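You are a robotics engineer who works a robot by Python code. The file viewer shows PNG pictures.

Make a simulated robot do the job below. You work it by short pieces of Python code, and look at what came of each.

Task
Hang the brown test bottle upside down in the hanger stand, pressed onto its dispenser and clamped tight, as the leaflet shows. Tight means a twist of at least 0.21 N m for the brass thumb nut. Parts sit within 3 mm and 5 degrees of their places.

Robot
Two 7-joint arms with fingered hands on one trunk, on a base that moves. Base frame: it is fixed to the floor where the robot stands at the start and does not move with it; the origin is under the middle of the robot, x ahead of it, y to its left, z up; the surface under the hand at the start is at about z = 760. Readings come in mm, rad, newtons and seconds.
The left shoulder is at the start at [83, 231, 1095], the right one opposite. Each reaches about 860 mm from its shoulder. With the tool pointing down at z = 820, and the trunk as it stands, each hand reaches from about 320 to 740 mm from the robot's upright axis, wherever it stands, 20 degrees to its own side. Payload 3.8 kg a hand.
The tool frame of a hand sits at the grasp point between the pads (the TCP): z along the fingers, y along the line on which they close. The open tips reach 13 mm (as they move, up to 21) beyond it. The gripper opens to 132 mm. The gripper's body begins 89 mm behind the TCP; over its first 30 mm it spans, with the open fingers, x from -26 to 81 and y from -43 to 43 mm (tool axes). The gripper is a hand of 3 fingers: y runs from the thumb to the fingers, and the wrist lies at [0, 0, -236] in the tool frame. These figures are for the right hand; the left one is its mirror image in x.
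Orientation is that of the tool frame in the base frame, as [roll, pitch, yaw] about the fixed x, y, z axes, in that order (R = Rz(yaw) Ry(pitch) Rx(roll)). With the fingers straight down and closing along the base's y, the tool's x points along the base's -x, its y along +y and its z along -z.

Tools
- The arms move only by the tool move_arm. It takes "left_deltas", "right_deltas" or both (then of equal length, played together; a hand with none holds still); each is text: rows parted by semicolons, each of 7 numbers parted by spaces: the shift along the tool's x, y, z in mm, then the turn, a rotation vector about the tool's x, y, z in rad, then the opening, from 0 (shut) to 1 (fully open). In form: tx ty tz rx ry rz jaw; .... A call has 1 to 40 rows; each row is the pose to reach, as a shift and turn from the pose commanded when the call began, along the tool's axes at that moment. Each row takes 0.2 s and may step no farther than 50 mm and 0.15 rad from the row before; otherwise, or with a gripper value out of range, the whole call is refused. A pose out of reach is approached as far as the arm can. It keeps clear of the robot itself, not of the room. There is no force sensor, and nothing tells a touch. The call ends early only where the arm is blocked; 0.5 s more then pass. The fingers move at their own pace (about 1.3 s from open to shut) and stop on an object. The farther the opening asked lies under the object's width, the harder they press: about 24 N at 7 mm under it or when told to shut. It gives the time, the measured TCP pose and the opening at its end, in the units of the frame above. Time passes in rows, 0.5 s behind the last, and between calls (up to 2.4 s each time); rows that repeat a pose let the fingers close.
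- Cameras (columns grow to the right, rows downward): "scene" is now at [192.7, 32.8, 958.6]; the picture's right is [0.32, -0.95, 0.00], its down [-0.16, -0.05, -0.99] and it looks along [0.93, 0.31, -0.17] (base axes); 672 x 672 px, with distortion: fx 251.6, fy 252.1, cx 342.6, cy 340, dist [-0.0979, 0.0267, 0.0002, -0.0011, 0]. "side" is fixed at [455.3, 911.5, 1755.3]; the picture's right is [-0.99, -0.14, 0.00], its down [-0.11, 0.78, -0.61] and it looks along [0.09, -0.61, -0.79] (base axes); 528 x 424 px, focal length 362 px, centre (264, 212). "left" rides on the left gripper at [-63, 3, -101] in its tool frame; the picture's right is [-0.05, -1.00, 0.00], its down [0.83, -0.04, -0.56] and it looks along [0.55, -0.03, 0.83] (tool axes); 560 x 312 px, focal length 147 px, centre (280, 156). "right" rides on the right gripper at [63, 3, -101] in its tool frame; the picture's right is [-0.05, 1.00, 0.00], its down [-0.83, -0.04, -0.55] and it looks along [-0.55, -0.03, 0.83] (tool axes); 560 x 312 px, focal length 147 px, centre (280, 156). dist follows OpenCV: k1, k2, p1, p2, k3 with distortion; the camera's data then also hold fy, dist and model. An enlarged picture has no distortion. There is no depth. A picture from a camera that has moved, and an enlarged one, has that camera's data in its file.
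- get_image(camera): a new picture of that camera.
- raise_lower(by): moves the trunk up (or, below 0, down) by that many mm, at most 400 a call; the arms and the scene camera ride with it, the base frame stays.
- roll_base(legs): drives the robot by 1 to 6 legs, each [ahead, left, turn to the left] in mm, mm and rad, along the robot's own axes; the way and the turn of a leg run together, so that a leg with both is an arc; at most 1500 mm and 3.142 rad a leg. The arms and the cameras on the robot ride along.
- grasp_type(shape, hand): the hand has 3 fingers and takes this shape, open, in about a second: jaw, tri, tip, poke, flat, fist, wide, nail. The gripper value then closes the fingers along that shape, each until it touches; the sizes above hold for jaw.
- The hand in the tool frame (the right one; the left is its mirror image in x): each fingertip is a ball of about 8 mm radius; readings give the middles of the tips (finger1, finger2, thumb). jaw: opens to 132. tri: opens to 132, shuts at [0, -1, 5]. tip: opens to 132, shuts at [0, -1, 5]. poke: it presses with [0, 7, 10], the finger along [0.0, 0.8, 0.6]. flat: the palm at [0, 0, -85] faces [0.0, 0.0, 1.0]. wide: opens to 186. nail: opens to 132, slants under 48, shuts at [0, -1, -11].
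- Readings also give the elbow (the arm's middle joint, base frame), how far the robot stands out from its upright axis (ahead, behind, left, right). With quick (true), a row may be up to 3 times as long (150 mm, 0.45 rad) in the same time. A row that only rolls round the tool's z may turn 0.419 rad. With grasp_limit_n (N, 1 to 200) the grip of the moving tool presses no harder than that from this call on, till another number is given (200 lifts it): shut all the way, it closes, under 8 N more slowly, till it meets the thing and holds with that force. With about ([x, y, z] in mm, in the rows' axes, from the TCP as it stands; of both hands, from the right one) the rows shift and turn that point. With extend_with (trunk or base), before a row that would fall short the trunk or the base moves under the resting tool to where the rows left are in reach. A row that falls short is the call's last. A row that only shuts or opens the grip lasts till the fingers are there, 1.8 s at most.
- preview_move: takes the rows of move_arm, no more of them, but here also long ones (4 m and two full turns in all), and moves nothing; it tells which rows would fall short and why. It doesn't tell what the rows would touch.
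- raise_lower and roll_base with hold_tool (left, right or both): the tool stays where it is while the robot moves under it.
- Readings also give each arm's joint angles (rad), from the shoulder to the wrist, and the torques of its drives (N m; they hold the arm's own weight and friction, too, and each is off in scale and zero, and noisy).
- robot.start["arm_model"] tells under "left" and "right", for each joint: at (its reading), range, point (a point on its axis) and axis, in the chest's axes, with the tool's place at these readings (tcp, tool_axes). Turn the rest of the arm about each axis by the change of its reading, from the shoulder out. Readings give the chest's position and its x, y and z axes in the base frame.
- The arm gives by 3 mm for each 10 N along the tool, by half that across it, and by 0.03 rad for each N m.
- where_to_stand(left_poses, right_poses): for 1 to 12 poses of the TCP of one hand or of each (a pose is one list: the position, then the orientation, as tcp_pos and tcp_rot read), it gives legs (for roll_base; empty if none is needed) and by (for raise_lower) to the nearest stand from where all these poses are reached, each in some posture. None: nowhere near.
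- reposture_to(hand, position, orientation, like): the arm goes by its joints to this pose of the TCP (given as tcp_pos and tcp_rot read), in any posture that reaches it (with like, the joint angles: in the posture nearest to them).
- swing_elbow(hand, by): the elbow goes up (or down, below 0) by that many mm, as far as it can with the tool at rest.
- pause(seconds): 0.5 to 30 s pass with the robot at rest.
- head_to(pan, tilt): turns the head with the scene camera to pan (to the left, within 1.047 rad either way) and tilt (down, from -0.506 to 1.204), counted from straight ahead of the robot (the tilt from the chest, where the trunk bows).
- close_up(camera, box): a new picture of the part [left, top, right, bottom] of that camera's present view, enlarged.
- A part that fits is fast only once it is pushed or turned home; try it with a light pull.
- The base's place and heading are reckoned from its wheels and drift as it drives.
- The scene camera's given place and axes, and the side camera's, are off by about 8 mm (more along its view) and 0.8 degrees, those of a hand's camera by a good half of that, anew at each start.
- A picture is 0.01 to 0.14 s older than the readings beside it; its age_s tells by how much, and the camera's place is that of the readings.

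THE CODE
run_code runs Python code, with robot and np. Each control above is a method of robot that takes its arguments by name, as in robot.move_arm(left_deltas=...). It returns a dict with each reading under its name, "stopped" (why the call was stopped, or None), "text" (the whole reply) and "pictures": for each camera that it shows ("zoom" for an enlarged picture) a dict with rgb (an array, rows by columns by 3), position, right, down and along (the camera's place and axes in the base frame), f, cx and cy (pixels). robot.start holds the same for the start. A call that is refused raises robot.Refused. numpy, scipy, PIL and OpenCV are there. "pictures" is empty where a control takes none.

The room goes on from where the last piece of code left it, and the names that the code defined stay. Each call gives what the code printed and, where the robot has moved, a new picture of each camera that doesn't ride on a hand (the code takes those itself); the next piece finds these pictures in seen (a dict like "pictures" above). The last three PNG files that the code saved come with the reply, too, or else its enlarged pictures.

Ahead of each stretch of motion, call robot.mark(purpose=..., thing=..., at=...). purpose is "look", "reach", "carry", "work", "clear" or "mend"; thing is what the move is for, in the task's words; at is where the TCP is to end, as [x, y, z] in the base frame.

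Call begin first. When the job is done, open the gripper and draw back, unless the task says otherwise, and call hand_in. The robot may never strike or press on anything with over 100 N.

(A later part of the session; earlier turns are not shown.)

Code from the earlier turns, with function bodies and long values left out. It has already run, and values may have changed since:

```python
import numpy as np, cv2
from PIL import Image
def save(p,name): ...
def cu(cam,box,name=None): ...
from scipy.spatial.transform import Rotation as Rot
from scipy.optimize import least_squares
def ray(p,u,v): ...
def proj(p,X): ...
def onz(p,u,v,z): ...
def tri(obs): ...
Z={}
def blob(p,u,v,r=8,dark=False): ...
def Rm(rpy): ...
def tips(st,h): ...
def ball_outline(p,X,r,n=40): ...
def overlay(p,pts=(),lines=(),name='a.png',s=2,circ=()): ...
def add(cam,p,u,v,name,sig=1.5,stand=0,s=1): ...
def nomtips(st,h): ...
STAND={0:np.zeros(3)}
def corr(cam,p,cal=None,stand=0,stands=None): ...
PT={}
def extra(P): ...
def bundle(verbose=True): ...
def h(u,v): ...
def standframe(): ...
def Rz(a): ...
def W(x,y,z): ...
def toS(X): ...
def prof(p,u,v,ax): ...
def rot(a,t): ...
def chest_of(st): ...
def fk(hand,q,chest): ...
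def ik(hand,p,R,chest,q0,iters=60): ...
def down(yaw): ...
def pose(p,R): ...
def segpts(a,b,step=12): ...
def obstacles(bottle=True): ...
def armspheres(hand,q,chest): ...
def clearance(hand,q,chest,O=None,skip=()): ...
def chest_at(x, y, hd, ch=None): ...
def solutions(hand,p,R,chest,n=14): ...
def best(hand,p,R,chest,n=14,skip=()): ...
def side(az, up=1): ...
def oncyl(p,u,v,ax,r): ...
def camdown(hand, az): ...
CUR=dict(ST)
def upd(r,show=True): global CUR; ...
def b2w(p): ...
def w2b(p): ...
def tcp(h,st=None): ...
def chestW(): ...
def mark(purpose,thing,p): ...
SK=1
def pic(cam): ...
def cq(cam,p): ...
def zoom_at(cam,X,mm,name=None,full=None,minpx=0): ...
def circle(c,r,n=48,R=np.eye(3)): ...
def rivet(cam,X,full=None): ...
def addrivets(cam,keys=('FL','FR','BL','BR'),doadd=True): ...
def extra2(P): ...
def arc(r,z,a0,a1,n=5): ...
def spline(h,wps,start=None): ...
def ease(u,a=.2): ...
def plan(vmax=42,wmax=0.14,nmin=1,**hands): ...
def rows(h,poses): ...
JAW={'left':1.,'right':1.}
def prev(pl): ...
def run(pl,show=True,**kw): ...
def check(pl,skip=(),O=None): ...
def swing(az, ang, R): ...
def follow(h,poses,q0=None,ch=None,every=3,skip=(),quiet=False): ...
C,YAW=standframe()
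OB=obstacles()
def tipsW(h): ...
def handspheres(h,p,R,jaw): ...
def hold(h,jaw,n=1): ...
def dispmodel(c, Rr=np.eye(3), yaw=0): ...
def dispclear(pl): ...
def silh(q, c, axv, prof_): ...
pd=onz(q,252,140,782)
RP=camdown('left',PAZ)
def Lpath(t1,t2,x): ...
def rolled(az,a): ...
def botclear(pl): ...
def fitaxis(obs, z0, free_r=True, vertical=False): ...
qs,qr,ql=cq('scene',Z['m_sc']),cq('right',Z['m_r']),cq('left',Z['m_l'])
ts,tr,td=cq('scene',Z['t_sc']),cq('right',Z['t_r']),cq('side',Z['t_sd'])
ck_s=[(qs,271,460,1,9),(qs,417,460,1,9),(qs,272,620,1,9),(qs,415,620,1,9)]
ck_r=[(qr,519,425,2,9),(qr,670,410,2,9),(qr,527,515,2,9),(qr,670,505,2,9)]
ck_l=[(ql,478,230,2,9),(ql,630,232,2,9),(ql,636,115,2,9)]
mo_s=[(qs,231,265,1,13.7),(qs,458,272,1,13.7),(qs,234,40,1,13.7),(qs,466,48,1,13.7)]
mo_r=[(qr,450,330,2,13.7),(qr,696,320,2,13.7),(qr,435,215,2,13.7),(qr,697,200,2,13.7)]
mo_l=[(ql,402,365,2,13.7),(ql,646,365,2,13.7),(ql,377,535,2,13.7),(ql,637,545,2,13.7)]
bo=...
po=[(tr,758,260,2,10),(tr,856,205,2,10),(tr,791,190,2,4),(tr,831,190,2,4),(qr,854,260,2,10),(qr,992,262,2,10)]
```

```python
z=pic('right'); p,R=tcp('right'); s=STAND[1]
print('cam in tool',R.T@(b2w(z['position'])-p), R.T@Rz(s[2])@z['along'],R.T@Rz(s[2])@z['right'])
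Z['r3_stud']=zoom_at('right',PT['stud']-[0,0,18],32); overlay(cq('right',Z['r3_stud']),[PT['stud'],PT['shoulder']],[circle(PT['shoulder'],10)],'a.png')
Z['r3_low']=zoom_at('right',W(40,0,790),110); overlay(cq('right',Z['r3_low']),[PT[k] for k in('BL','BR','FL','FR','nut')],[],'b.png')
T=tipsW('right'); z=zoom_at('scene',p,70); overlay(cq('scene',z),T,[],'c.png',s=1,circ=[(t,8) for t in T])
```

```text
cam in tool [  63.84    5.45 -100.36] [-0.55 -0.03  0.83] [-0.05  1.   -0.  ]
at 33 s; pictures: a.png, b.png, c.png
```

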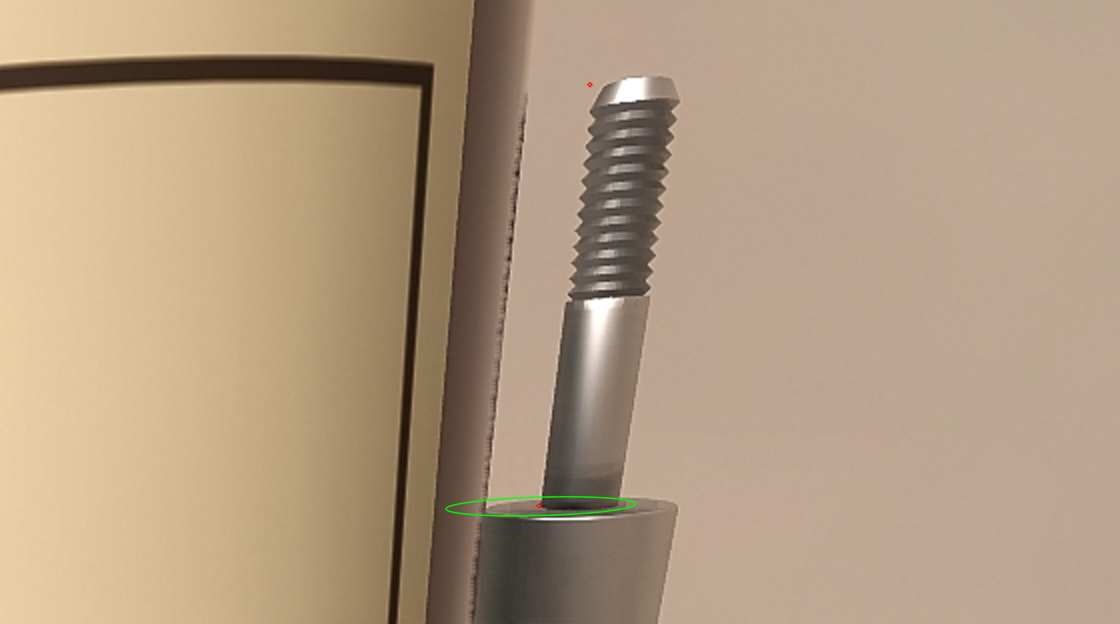

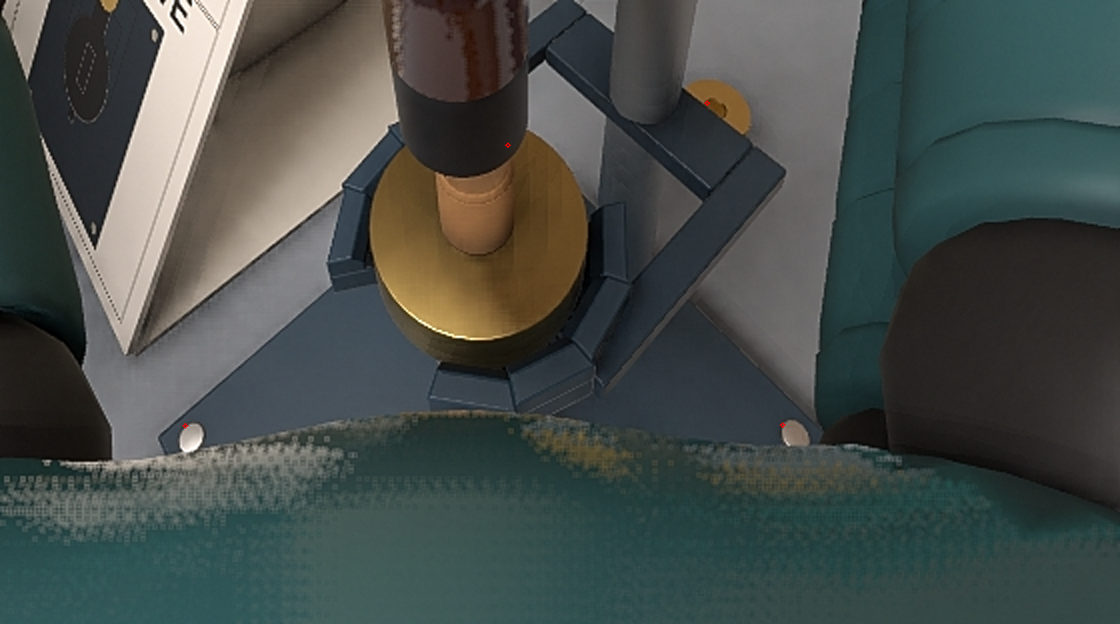

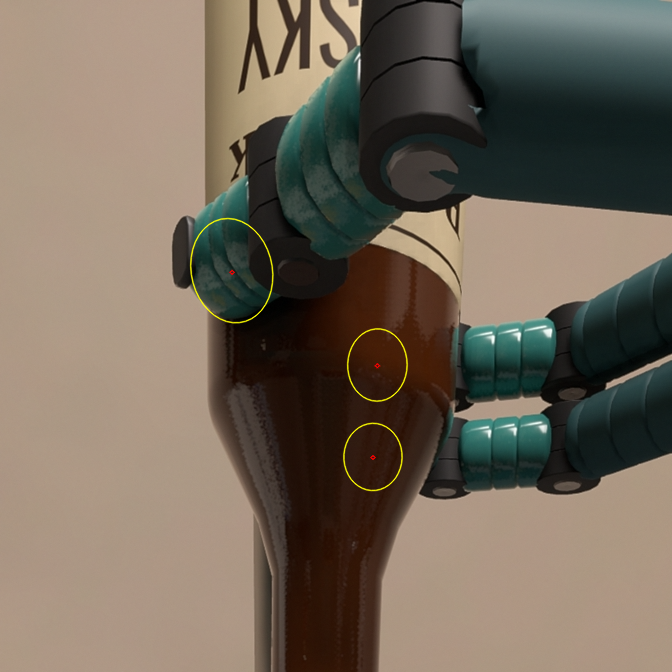

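```python
def about(p,R,c,rv,d):  # rotate about world point c by stand-frame rotvec (deg), then shift by stand-frame d
    Q=Rot.from_rotvec(Rz(YAW)@np.radians(rv)).as_matrix(); return c+Q@(p-c)+Rz(YAW)@np.array(d,float),Q@R
p,R=tcp('right'); p1,R1=about(p,R,W(-2.7,-.1,961),[-0.9,1.2,0],[2.2,-.3,-16])
r=run(plan(right=[(p1,R1,0)],vmax=5)); print(CUR['right_joint torques']); TQF=np.array(CUR['right_joint torques'])
def shots():
    Z['m_sc']=zoom_at('scene',W(0,0,945),40,'a.png')
    Z['m_r']=zoom_at('right',W(0,0,940),36); Image.fromarray(Z['m_r']['rgb']).resize((1120,624),Image.LANCZOS).save('b.png')
    Z['m_l']=zoom_at('left',W(0,0,945),36); Image.fromarray(Z['m_l']['rgb']).resize((1120,624),Image.LANCZOS).save('c.png')
shots()
```

```text
stopped: None t 34.4
left S [  24.1  185.6 1089.4] z [0.173, -0.001, -0.985] w 45.7 q [2.67, 1.78, -1.384, 2.299, -0.963, 1.888, 1.874] elb [  16.  466. 1216.]
right S [   1.7   -1.6 1044.7] z [0.645, 0.764, -0.019] w 50.6 q [1.304, 0.817, -0.724, 2.29, 1.037, -0.457, 1.834] elb [-325. -396.  933.]
  err right [0.55 0.18 0.18] [ 0.25  0.1  -0.12]
[10.59, 2.86, 6.27, 3.39, -0.4, 1.77, -0.01]
at 34 s; pictures: scene, side, a.png, b.png, c.png
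```

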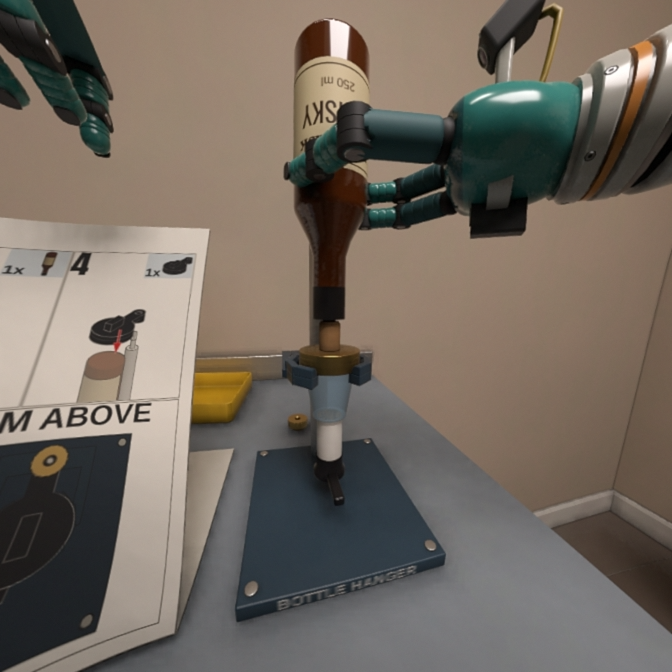

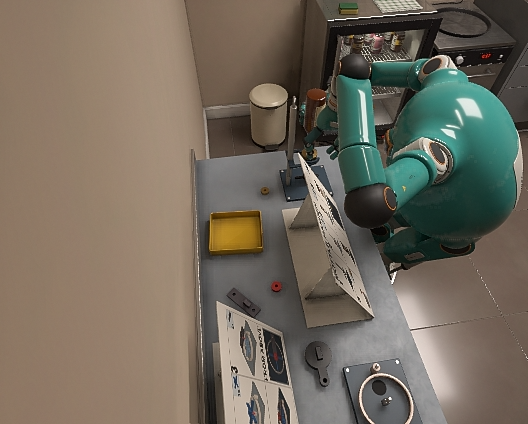

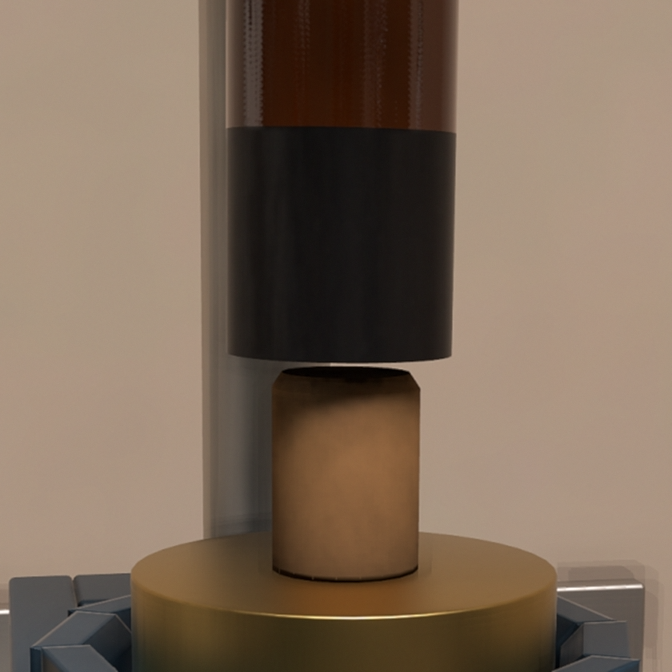

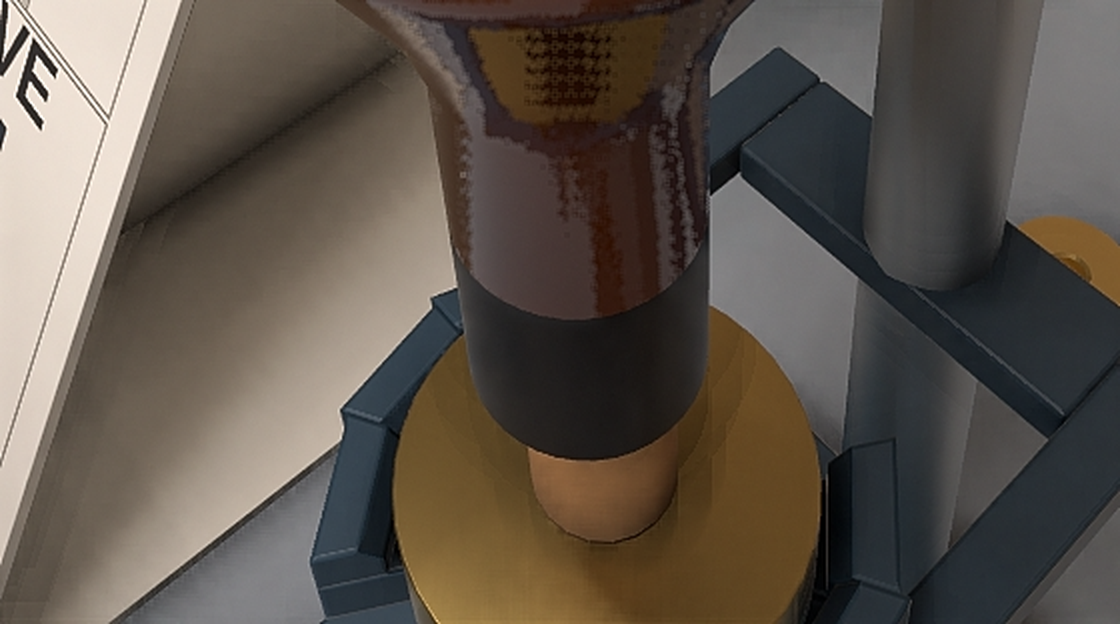

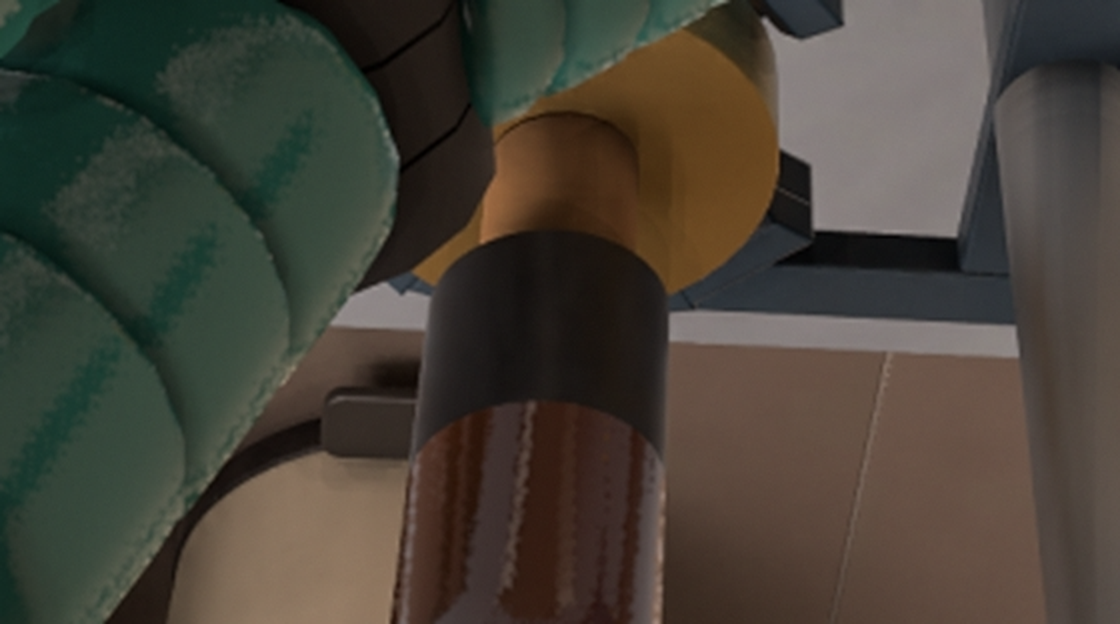

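```python
qs,qr,ql=cq('scene',Z['m_sc']),cq('right',Z['m_r']),cq('left',Z['m_l'])
ck_s=[(qs,273,400,1,9),(qs,420,400,1,9),(qs,273,560,1,9),(qs,418,560,1,9)]
ck_r=[(qr,529,455,2,9),(qr,679,440,2,9),(qr,532,480,2,9),(qr,678,470,2,9)]
ck_l=[(ql,481,240,2,9),(ql,635,240,2,9),(ql,638,165,2,9)]
mo_s=[(qs,228,350,1,13.7),(qs,451,350,1,13.7),(qs,227,130,1,13.7),(qs,456,135,1,13.7)]
mo_r=[(qr,469,360,2,13.7),(qr,708,350,2,13.7),(qr,455,250,2,13.7),(qr,709,240,2,13.7)]
mo_l=[(ql,428,310,2,13.7),(ql,669,315,2,13.7),(ql,410,465,2,13.7),(ql,665,475,2,13.7)]
for nm,a,b in(('s+r',ck_s+ck_r,mo_s+mo_r),('s+l',ck_s+ck_l,mo_s+mo_l)):
    c=fitaxis(a,930,vertical=True); m=fitaxis(b,950,vertical=True); print(nm,'cork',c[0][:2],'bottle',m[0][:2],'move',c[0][:2]-m[0][:2])
```

```text
s+r cork [ 2.69 -1.15] bottle [ 2.32 -0.3 ] move [ 0.38 -0.85]
s+l cork [-2.1  -0.22] bottle [-2.3  0.6] move [ 0.2  -0.82]
at 34 s; pictures: none, as the robot has not moved
```

```python
def wrench(h,tq0):
    p,R,pts,axs=fk(h,CUR[h+'_joint angles'],chestW()); J=np.cross(axs,(p-pts)/1000)
    dt=np.array(CUR[h+'_joint torques'])-tq0; w=np.array([.3,.3,.3,.5,2,2,2])
    F=np.linalg.lstsq(J*w[:,None],-dt*w,rcond=None)[0]; return (Rz(YAW).T@F).round(1),dt.round(2)
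p,R=tcp('right'); d=Rz(YAW)@[0.3,-0.8,0]
mark('work','brown test bottle',p+d-[0,0,28])
r=run({'right':[(p+d+[0,0,-z],R,0) for z in (0.5,3,6,9,12,14)]}); print(wrench('right',TQF),CUR['right_fingertips'])
Z['m_sc']=zoom_at('scene',W(0,0,935),40,'a.png'); qs=cq('scene',Z['m_sc'])
```

```text
stopped: None t 35.9
left S [  24.1  185.6 1089.4] z [0.173, -0.001, -0.985] w 45.7 q [2.67, 1.778, -1.384, 2.299, -0.963, 1.888, 1.874] elb [  16.  466. 1216.]
right S [   4.    -2.1 1031.7] z [0.645, 0.764, -0.019] w 50.6 q [1.279, 0.82, -0.747, 2.281, 1.035, -0.429, 1.801] elb [-334. -397.  928.]
  err right [2.05 0.29 1.  ] [-0.01  0.06 -0.  ]
(array([2.2, 1.1, 0.1]), array([-0.21,  0.31, -0.01,  0.28,  0.17,  0.04, -0.02])) [[11.8, 31.1, 4.8], [-10.8, 31.2, 5.7], [0.5, -36.1, 4.4]]
at 36 s; pictures: scene, side, a.png
```

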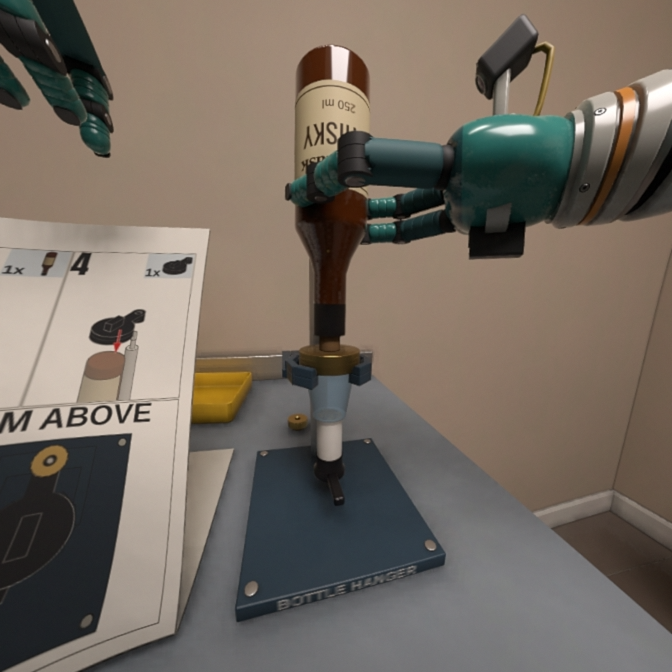

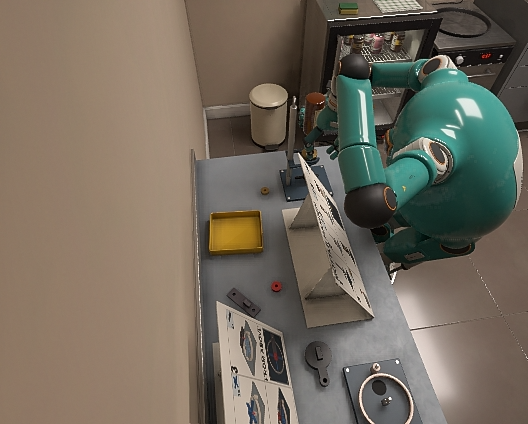

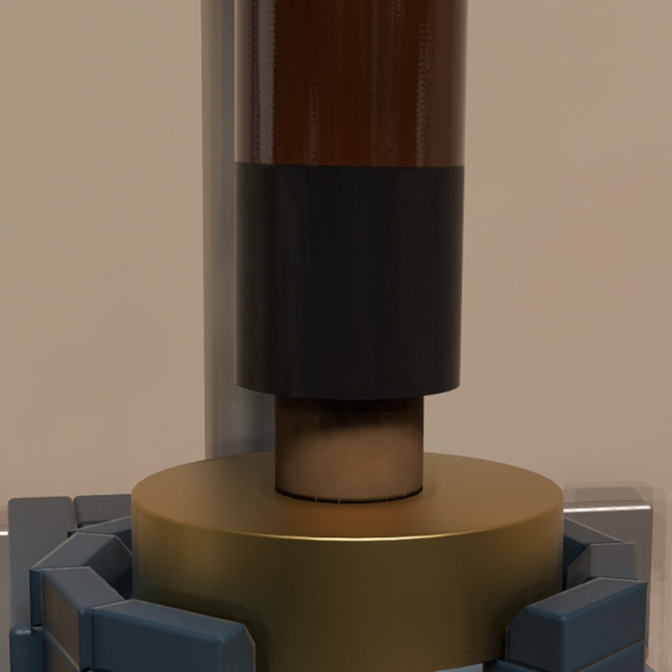

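```python
def rel(h,rowsS,jaw=None,show=True,**kw):  # rows of stand-frame shifts from the commanded pose
    p,R=tcp(h); j=JAW[h] if jaw is None else jaw
    return run({h:[(p+Rz(YAW)@np.array(d,float),R,j) for d in rowsS]},show=show,**kw)
r=rel('right',[[0,0,-z] for z in (3,6,9,11,13,14)]); print(wrench('right',TQF),CUR['right_fingertips'])
Z['m_sc']=zoom_at('scene',W(0,0,930),40,'a.png'); qs=cq('scene',Z['m_sc'])
```

```text
stopped: None t 37.1
left S [  24.1  185.6 1089.5] z [0.173, -0.001, -0.985] w 45.7 q [2.67, 1.78, -1.384, 2.299, -0.963, 1.888, 1.874] elb [  16.  466. 1216.]
right S [   2.6   -2.6 1017.8] z [0.644, 0.765, -0.016] w 50.6 q [1.253, 0.82, -0.766, 2.274, 1.028, -0.401, 1.773] elb [-336. -396.  920.]
  err right [-1.41 -0.51  0.1 ] [ 0.11 -0.2   0.06]
(array([1.3, 0.6, 2.4]), array([-1.16,  0.29, -0.85, -0.09,  0.1 , -0.54, -0.08])) [[11.8, 31.1, 4.8], [-10.8, 31.2, 5.7], [0.5, -36.1, 4.4]]
at 37 s; pictures: scene, side, a.png
```

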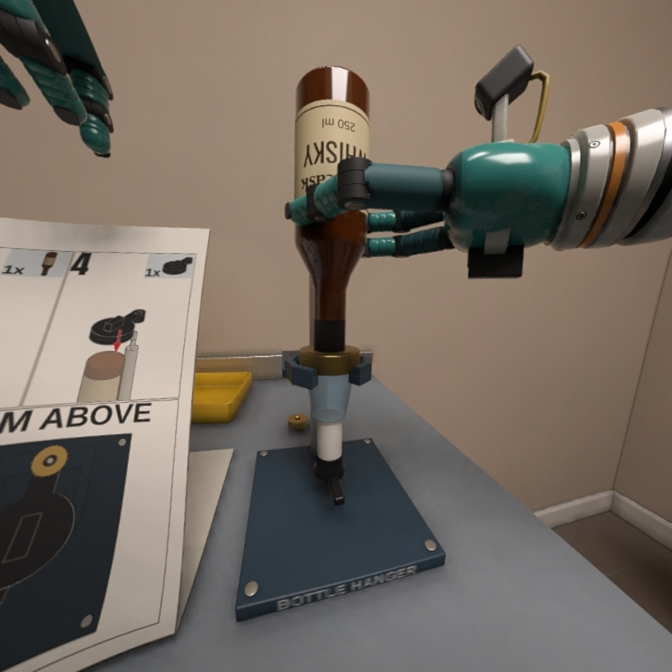

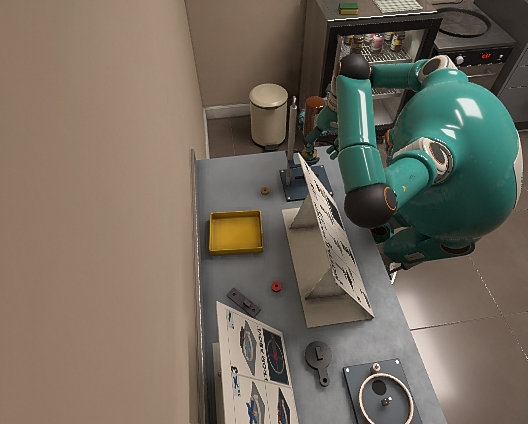

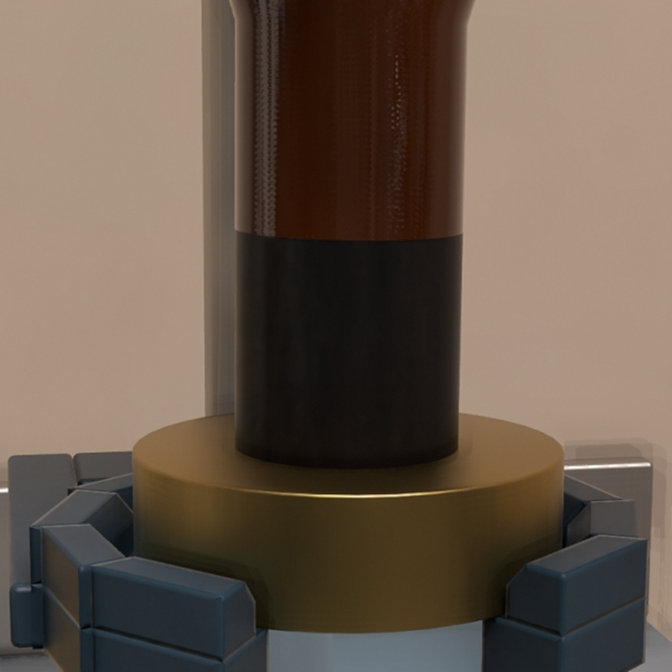

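```python
old=Z['m_sc']
r=rel('right',[[0,0,-z] for z in (1.3,2.5)]); print(wrench('right',TQF),CUR['right_fingertips'])
Z['m_sc']=zoom_at('scene',W(0,0,930),40,'a.png'); qs=cq('scene',Z['m_sc'])
z=zoom_at('scene',W(0,0,1010),135); q=cq('scene',z); overlay(q,[],silh(q,W(0,0,1116.5),[0,0,-1],[(0,29),(112,29),(150,13.7),(200,13.7)]),'b.png',s=1)
td=cq('side',zoom_at('side',W(0,0,1080),100)); overlay(td,[PT['stud']],[circle(W(0,0,1116.5),28)],'c.png')
```

```text
stopped: None t 38.0
left S [  23.9  185.8 1089.4] z [0.173, -0.001, -0.985] w 45.7 q [2.669, 1.78, -1.384, 2.3, -0.963, 1.888, 1.874] elb [  16.  466. 1216.]
right S [   2.6   -2.4 1017.4] z [0.643, 0.766, -0.017] w 50.8 q [1.253, 0.82, -0.77, 2.272, 1.03, -0.4, 1.77] elb [-336. -396.  920.]
  err right [-0.04  0.22  2.1 ] [-0.15 -0.03  0.06]
(array([4.3, 1.7, 9.7]), array([-2.73,  2.07, -3.48, -1.11,  0.59, -2.19,  0.13])) [[11.8, 31.1, 4.8], [-10.8, 31.2, 5.7], [0.5, -36.1, 4.4]]
at 38 s; pictures: scene, side, a.png, b.png, c.png
```

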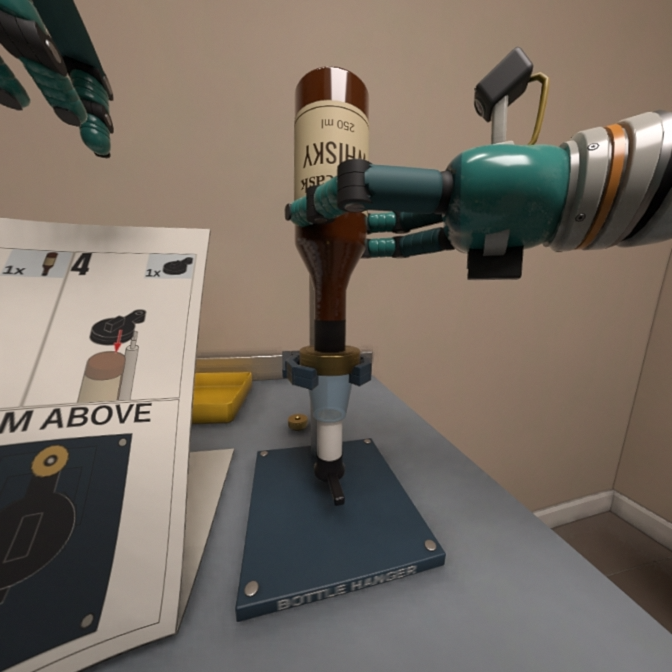

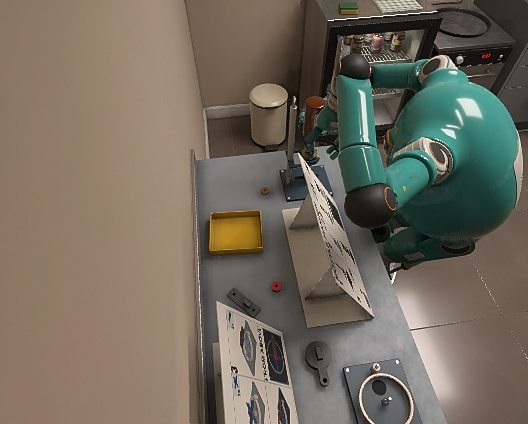

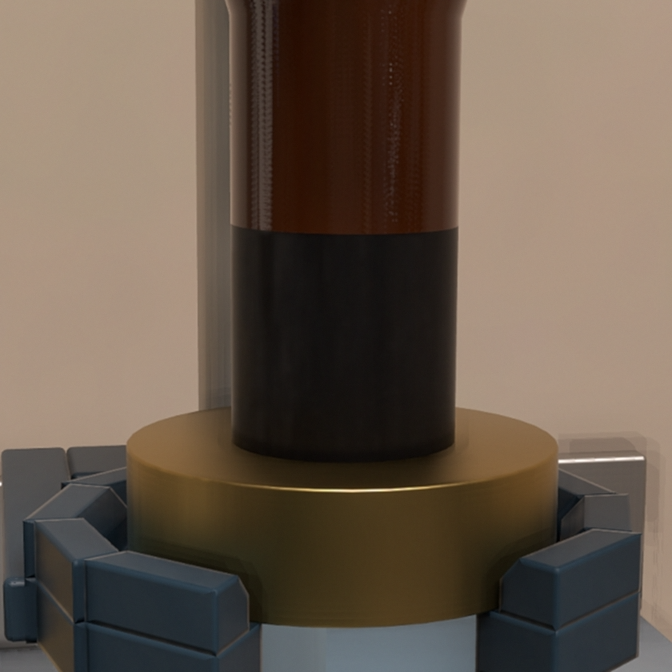

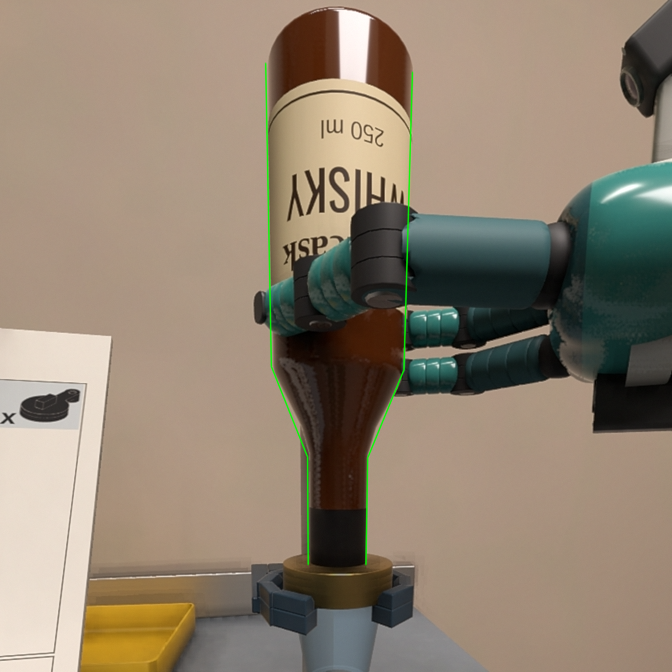

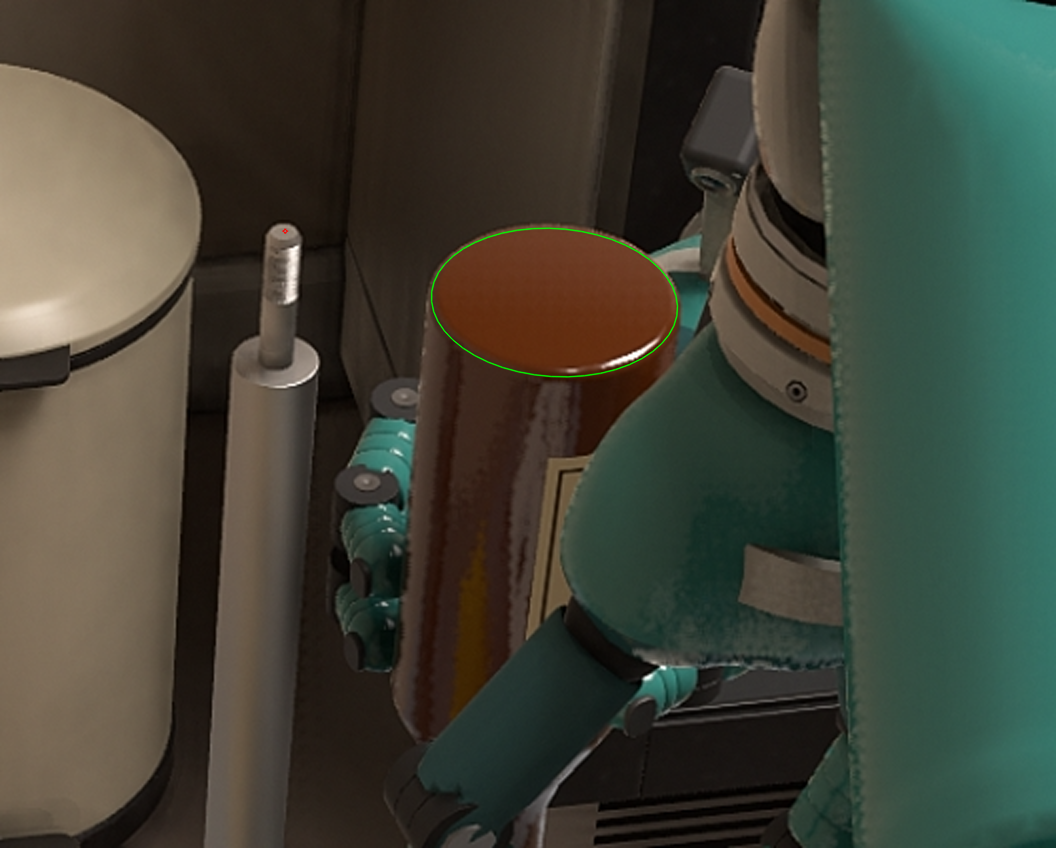

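```python
z=zoom_at('scene',W(-5,0,917),18,'a.png'); q=cq('scene',z); Z['gap']=z
overlay(q,[],[circle(W(-.3,-.5,916.5),26,96),circle(W(-.3,-.5,916.5),13.5,96)],'b.png',s=1)
z=zoom_at('right',W(0,0,917),22); Image.fromarray(z['rgb']).resize((1120,624),Image.LANCZOS).save('c.png')
```

```text
at 38 s; pictures: a.png, b.png, c.png
```

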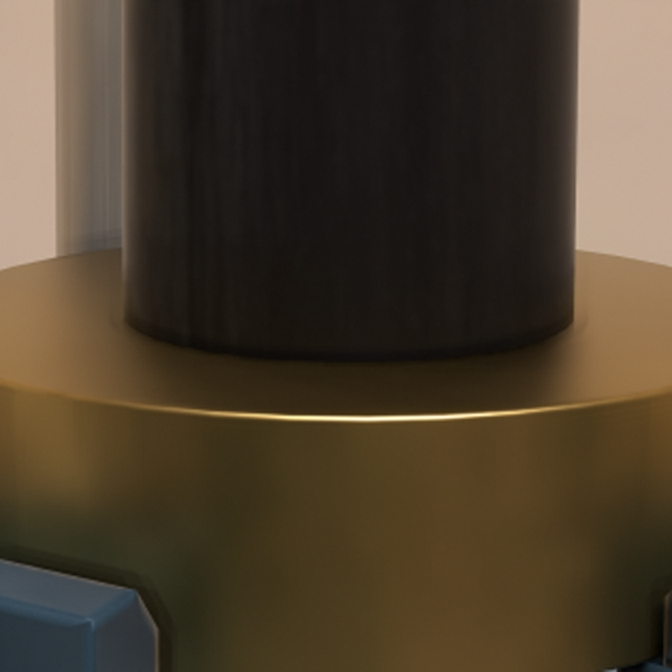

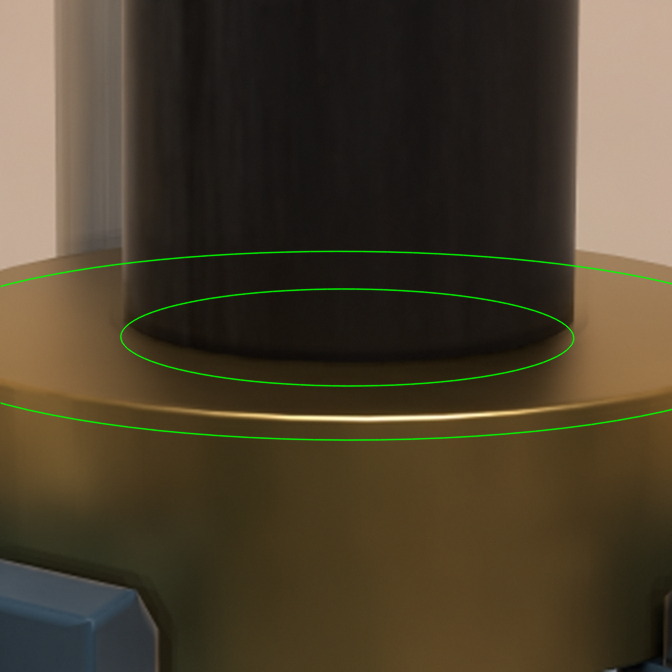

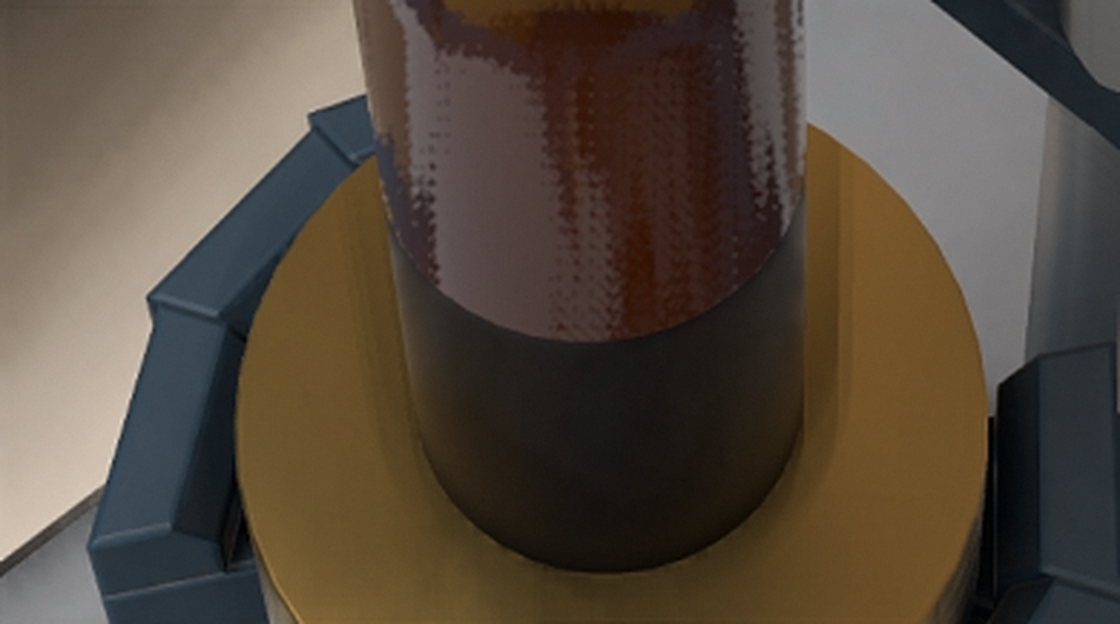

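```python
r=rel('right',[[0,0,-z] for z in (1.7,3.2)]); print(wrench('right',TQF),CUR['right_fingertips'])
z=zoom_at('scene',W(-5,0,917),18); q=cq('scene',z)
overlay(q,[],[circle(W(-.3,-.5,917.6),26,96),circle(W(-.3,-.5,917.6),13.5,96)],'b.png',s=1)
```

```text
stopped: None t 38.7
left S [  23.7  185.9 1089.5] z [0.173, -0.001, -0.985] w 45.7 q [2.669, 1.78, -1.384, 2.3, -0.963, 1.888, 1.874] elb [  16.  466. 1216.]
right S [   1.5   -0.9 1017.3] z [0.645, 0.764, -0.014] w 50.8 q [1.251, 0.819, -0.77, 2.272, 1.026, -0.394, 1.766] elb [-334. -394.  917.]
  err right [-1.11  1.49  3.1 ] [ 0.12 -0.19 -0.11]
(array([ 1.8, -1.5, 14.1]), array([-4.38,  1.8 , -5.73, -2.19,  0.74, -3.17, -0.03])) [[11.8, 31.1, 4.8], [-10.8, 31.2, 5.7], [0.5, -36.1, 4.4]]
at 39 s; pictures: scene, side, b.png
```

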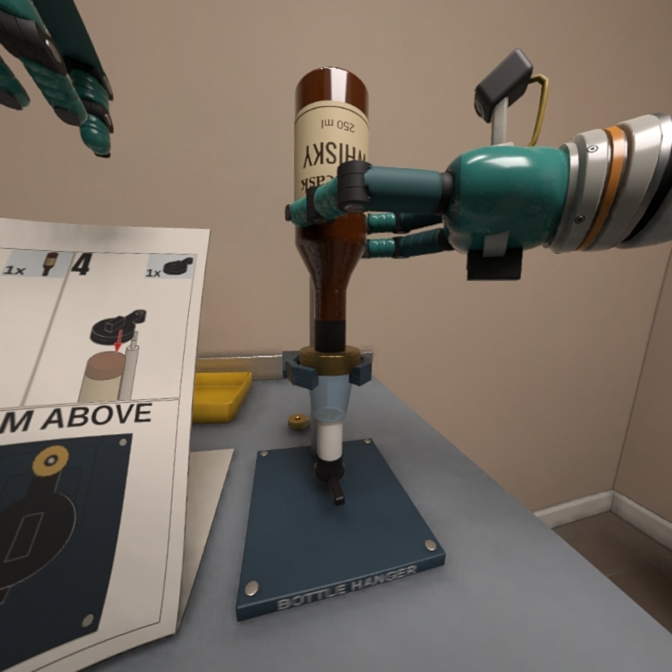

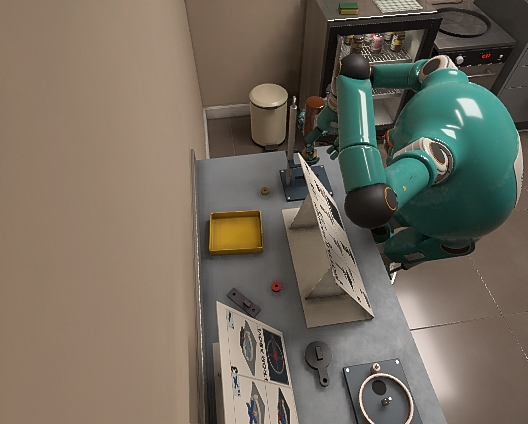

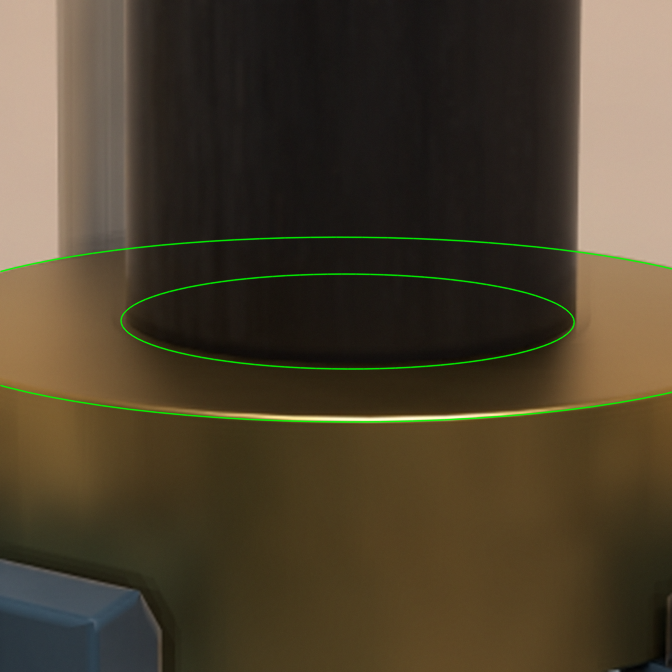

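```python
OB['bottle']=(np.array([W(0,0,z) for z in range(1000,1100,8)]),29); OB['neck']=(np.array([W(0,0,z) for z in range(910,1000,8)]),20); OB.pop('disp',None)
p,R=tcp('right')
def retreat():
    p,R=tcp('right')
    return plan(right=[(p-R[:,2]*70,R,.74),(W(-85,-150,1000),swing(55,72,camdown('right',75)),.7),(W(-150,-300,940),swing(45,35,camdown('right',125)),.55),(W(-205,-385,900),camdown('right',175),.42)],vmax=35)
JAW['right']=.74; pl=retreat(); JAW['right']=0
check(pl); follow('right',pl['right'],every=4); r=prev(pl)
```

```text
right {'post': (21, 0), 'leaf': (103, 0), 'fork': (85, 0), 'bottle': (17, 0), 'leaf2': (574, 0), 'neck': (30, 1), 'table': (173, 13)}
0 True [ 1.24  0.83 -0.77  2.28  1.03 -0.39  1.76] [-340. -396.  923.] {'post': 110, 'leaf': 184, 'fork': 83, 'bottle': 42, 'leaf2': 662, 'neck': 53, 'self': 146}
4 True [ 1.53  1.32 -1.17  2.39  1.46  0.07  1.5 ] [-408. -454. 1061.] {'post': 182, 'leaf': 256, 'fork': 134, 'bottle': 117, 'leaf2': 734, 'neck': 128, 'self': 149}
8 True [ 2.51  1.61 -2.23  2.25  0.17  0.51  2.47] [-474. -434. 1205.] {'post': 277, 'leaf': 363, 'fork': 228, 'bottle': 220, 'leaf2': 841, 'neck': 232, 'self': 207}
12 True [ 2.76  1.68 -2.42  2.13 -0.38  0.73  2.53] [-505. -426. 1214.] {'post': 338, 'leaf': 426, 'fork': 286, 'bottle': 284, 'leaf2': 904, 'neck': 295, 'self': 249}
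16 True [ 2.91  1.78 -2.5   2.16 -0.89  0.84  2.5 ] [-535. -423. 1204.] {'post': 379, 'leaf': 463, 'fork': 321, 'bottle': 325, 'leaf2': 918, 'neck': 335, 'self': 267}
20 True [ 2.87  1.66 -2.49  2.05 -0.98  1.06  2.12] [-504. -421. 1227.] {'post': 406, 'leaf': 490, 'fork': 347, 'bottle': 354, 'leaf2': 917, 'neck': 363, 'self': 289}
24 True [ 2.87  1.59 -2.51  2.07 -1.17  1.16  1.91] [-486. -417. 1240.] {'post': 416, 'leaf': 490, 'fork': 354, 'bottle': 364, 'leaf2': 917, 'neck': 373, 'self': 287}
27 True [ 2.88  1.58 -2.52  2.09 -1.23  1.17  1.87] [-483. -416. 1243.] {'post': 416, 'leaf': 490, 'fork': 354, 'bottle': 365, 'leaf2': 917, 'neck': 374, 'self': 287}
28 rows: every row is in reach
right
at 39 s; pictures: scene, side
```

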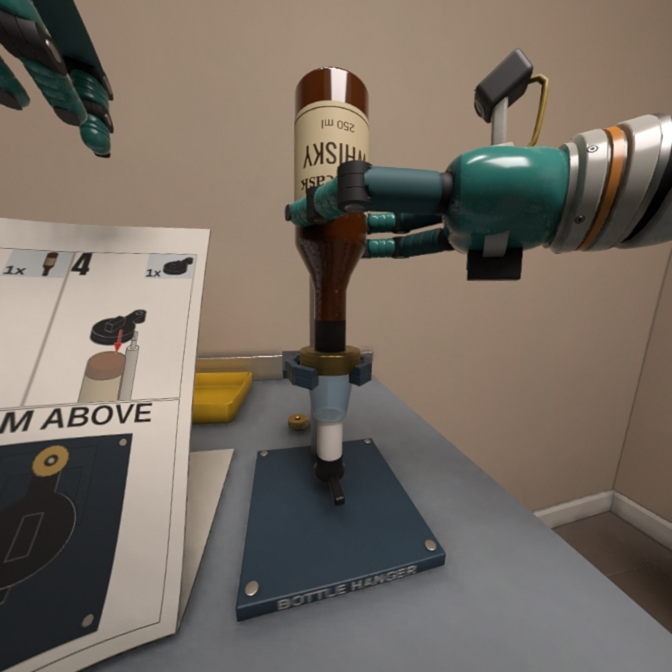

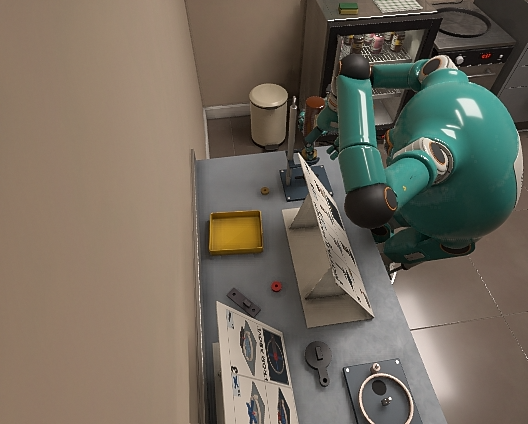

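```python
def retreat():
    p,R=tcp('right')
    return plan(right=[(p-R[:,2]*60,swing(50,80,camdown('right',52)),.74),(W(-70,-150,1010),swing(55,55,camdown('right',75)),.7),(W(-140,-300,950),swing(45,25,camdown('right',125)),.55),(W(-205,-385,900),camdown('right',175),.42)],vmax=35)
JAW['right']=.74; pl=retreat(); JAW['right']=0
check(pl); follow('right',pl['right'],every=4); r=prev(pl)
if 'every row' in r['text']:
    mark('clear','brown test bottle',W(-205,-385,900))
    r=rel('right',[[0,0,0.6]],show=False); print(wrench('right',TQF))
    r=run(hold('right',.74))
    z=zoom_at('scene',W(0,0,1010),135); q=cq('scene',z); overlay(q,[],silh(q,W(0,0,1117.6),[0,0,-1],[(0,29),(112,29),(150,13.7),(200,13.7)]),'b.png',s=1)
```

```text
right {'post': (22, 0), 'leaf': (103, 0), 'fork': (85, 0), 'bottle': (17, 0), 'leaf2': (575, 0), 'neck': (30, 1), 'table': (192, 12)}
0 True [ 1.25  0.84 -0.77  2.28  1.04 -0.4   1.77] [-340. -397.  925.] {'post': 110, 'leaf': 184, 'fork': 84, 'bottle': 43, 'leaf2': 663, 'neck': 54, 'self': 146}
4 True [ 1.44  1.25 -0.85  2.36  1.64 -0.37  1.38] [-402. -452. 1041.] {'post': 179, 'leaf': 262, 'fork': 149, 'bottle': 116, 'leaf2': 740, 'neck': 131, 'self': 158}
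8 True [ 1.5   1.42 -0.71  2.18  2.12 -0.92  0.68] [-438. -457. 1089.] {'post': 250, 'leaf': 349, 'fork': 230, 'bottle': 196, 'leaf2': 828, 'neck': 216, 'self': 215}
12 True [ 1.47  1.51 -0.67  2.09  2.11 -1.23  0.14] [-465. -457. 1102.] {'post': 314, 'leaf': 412, 'fork': 281, 'bottle': 262, 'leaf2': 891, 'neck': 278, 'self': 253}
16 True [ 1.42  1.61 -0.66  2.11  1.96 -1.35 -0.32] [-493. -453. 1115.] {'post': 363, 'leaf': 454, 'fork': 315, 'bottle': 310, 'leaf2': 914, 'neck': 323, 'self': 272}
20 True [ 1.41  1.59 -0.7   2.05  1.87 -1.55 -0.81] [-490. -454. 1110.] {'post': 399, 'leaf': 482, 'fork': 342, 'bottle': 347, 'leaf2': 914, 'neck': 357, 'self': 287}
24 True [ 1.4   1.61 -0.73  2.09  1.75 -1.64 -1.12] [-494. -454. 1111.] {'post': 416, 'leaf': 482, 'fork': 353, 'bottle': 364, 'leaf2': 914, 'neck': 373, 'self': 287}
26 True [ 1.39  1.61 -0.73  2.1   1.73 -1.64 -1.15] [-495. -454. 1111.] {'post': 416, 'leaf': 482, 'fork': 354, 'bottle': 365, 'leaf2': 914, 'neck': 374, 'self': 287}
27 rows: every row is in reach
right 
(array([ 3.7, -0.9, 13.8]), array([-3.64,  1.68, -5.  , -1.28,  0.78, -3.12,  0.07]))
stopped: None t 40.6
left S [  24.   185.7 1089.6] z [0.173, -0.001, -0.985] w 45.7 q [2.67, 1.778, -1.384, 2.299, -0.963, 1.89, 1.874] elb [  16.  466. 1216.]
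right S [   1.9   -2.2 1013.6] z [0.642, 0.766, -0.024] w 97.0 q [1.248, 0.82, -0.775, 2.272, 1.028, -0.401, 1.765] elb [-338. -394.  921.]
  err right [ 0.44 -1.29 -3.8 ] [-0.4   0.7   0.11]
at 41 s; pictures: scene, side, b.png
```

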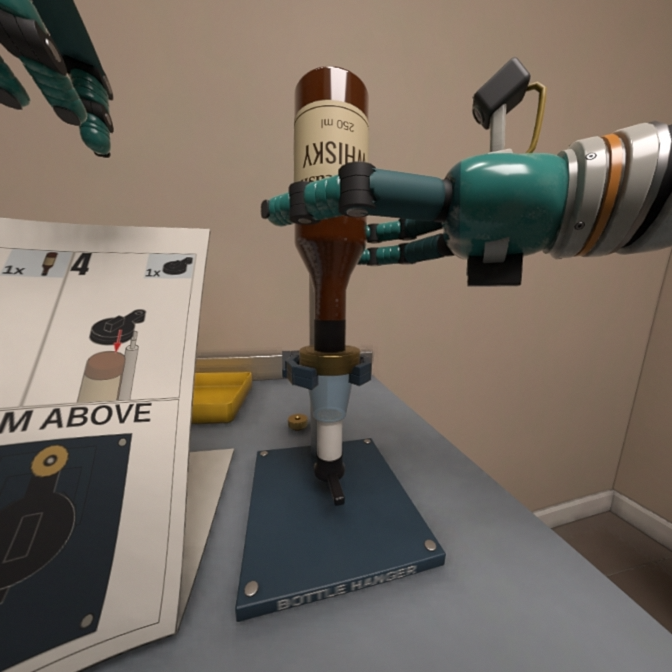

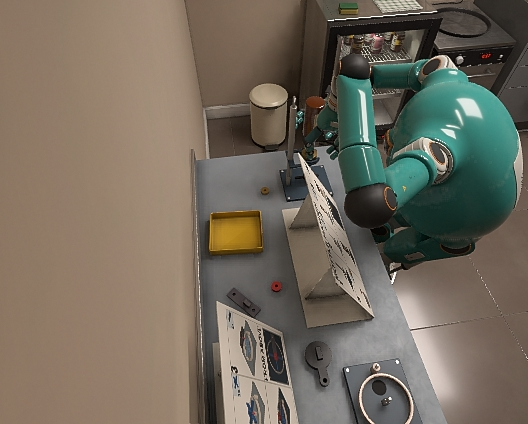

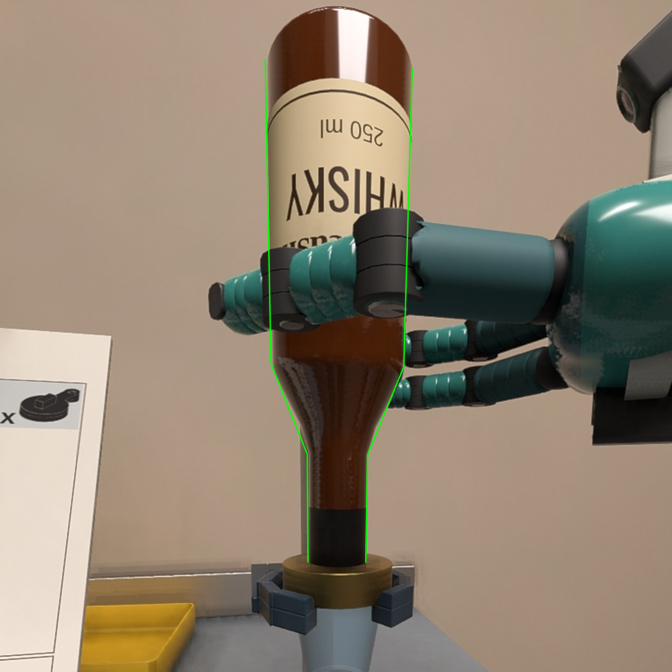

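```python
pl=retreat(); r=run(pl)
z=zoom_at('scene',W(0,0,970),190); q=cq('scene',z); overlay(q,[],silh(q,W(0,0,1117.6),[0,0,-1],[(0,29),(112,29),(150,13.7),(200,13.7)]),'b.png',s=1)
def bpose(p,R): s=STAND[SK]; return pose(w2b(p),Rz(-s[2])@R)
r=robot.where_to_stand(left_poses=[bpose(pd*[1,1,0]+[0,0,790],RP),bpose(pd*[1,1,0]+[0,0,1060],RP),bpose(W(0,0,1190),camdown('left',0))]); print(r['text'])
```

```text
stopped: None t 46.2
left S [  23.8  185.8 1089.5] z [0.173, -0.001, -0.985] w 45.7 q [2.628, 1.777, -1.333, 2.297, -0.96, 1.897, 1.88] elb [  18.  465. 1212.]
right S [-206.7 -384.5  898. ] z [0.002, -0.001, -1.0] w 55.4 q [1.346, 1.597, -0.665, 2.103, 1.724, -1.663, -1.141] elb [-496. -453. 1102.]
  err right [-1.72  0.48 -2.  ] [-0.04 -0.11 -0.21]
legs: []
by: 0.0
at 46 s; pictures: scene, side, b.png
```

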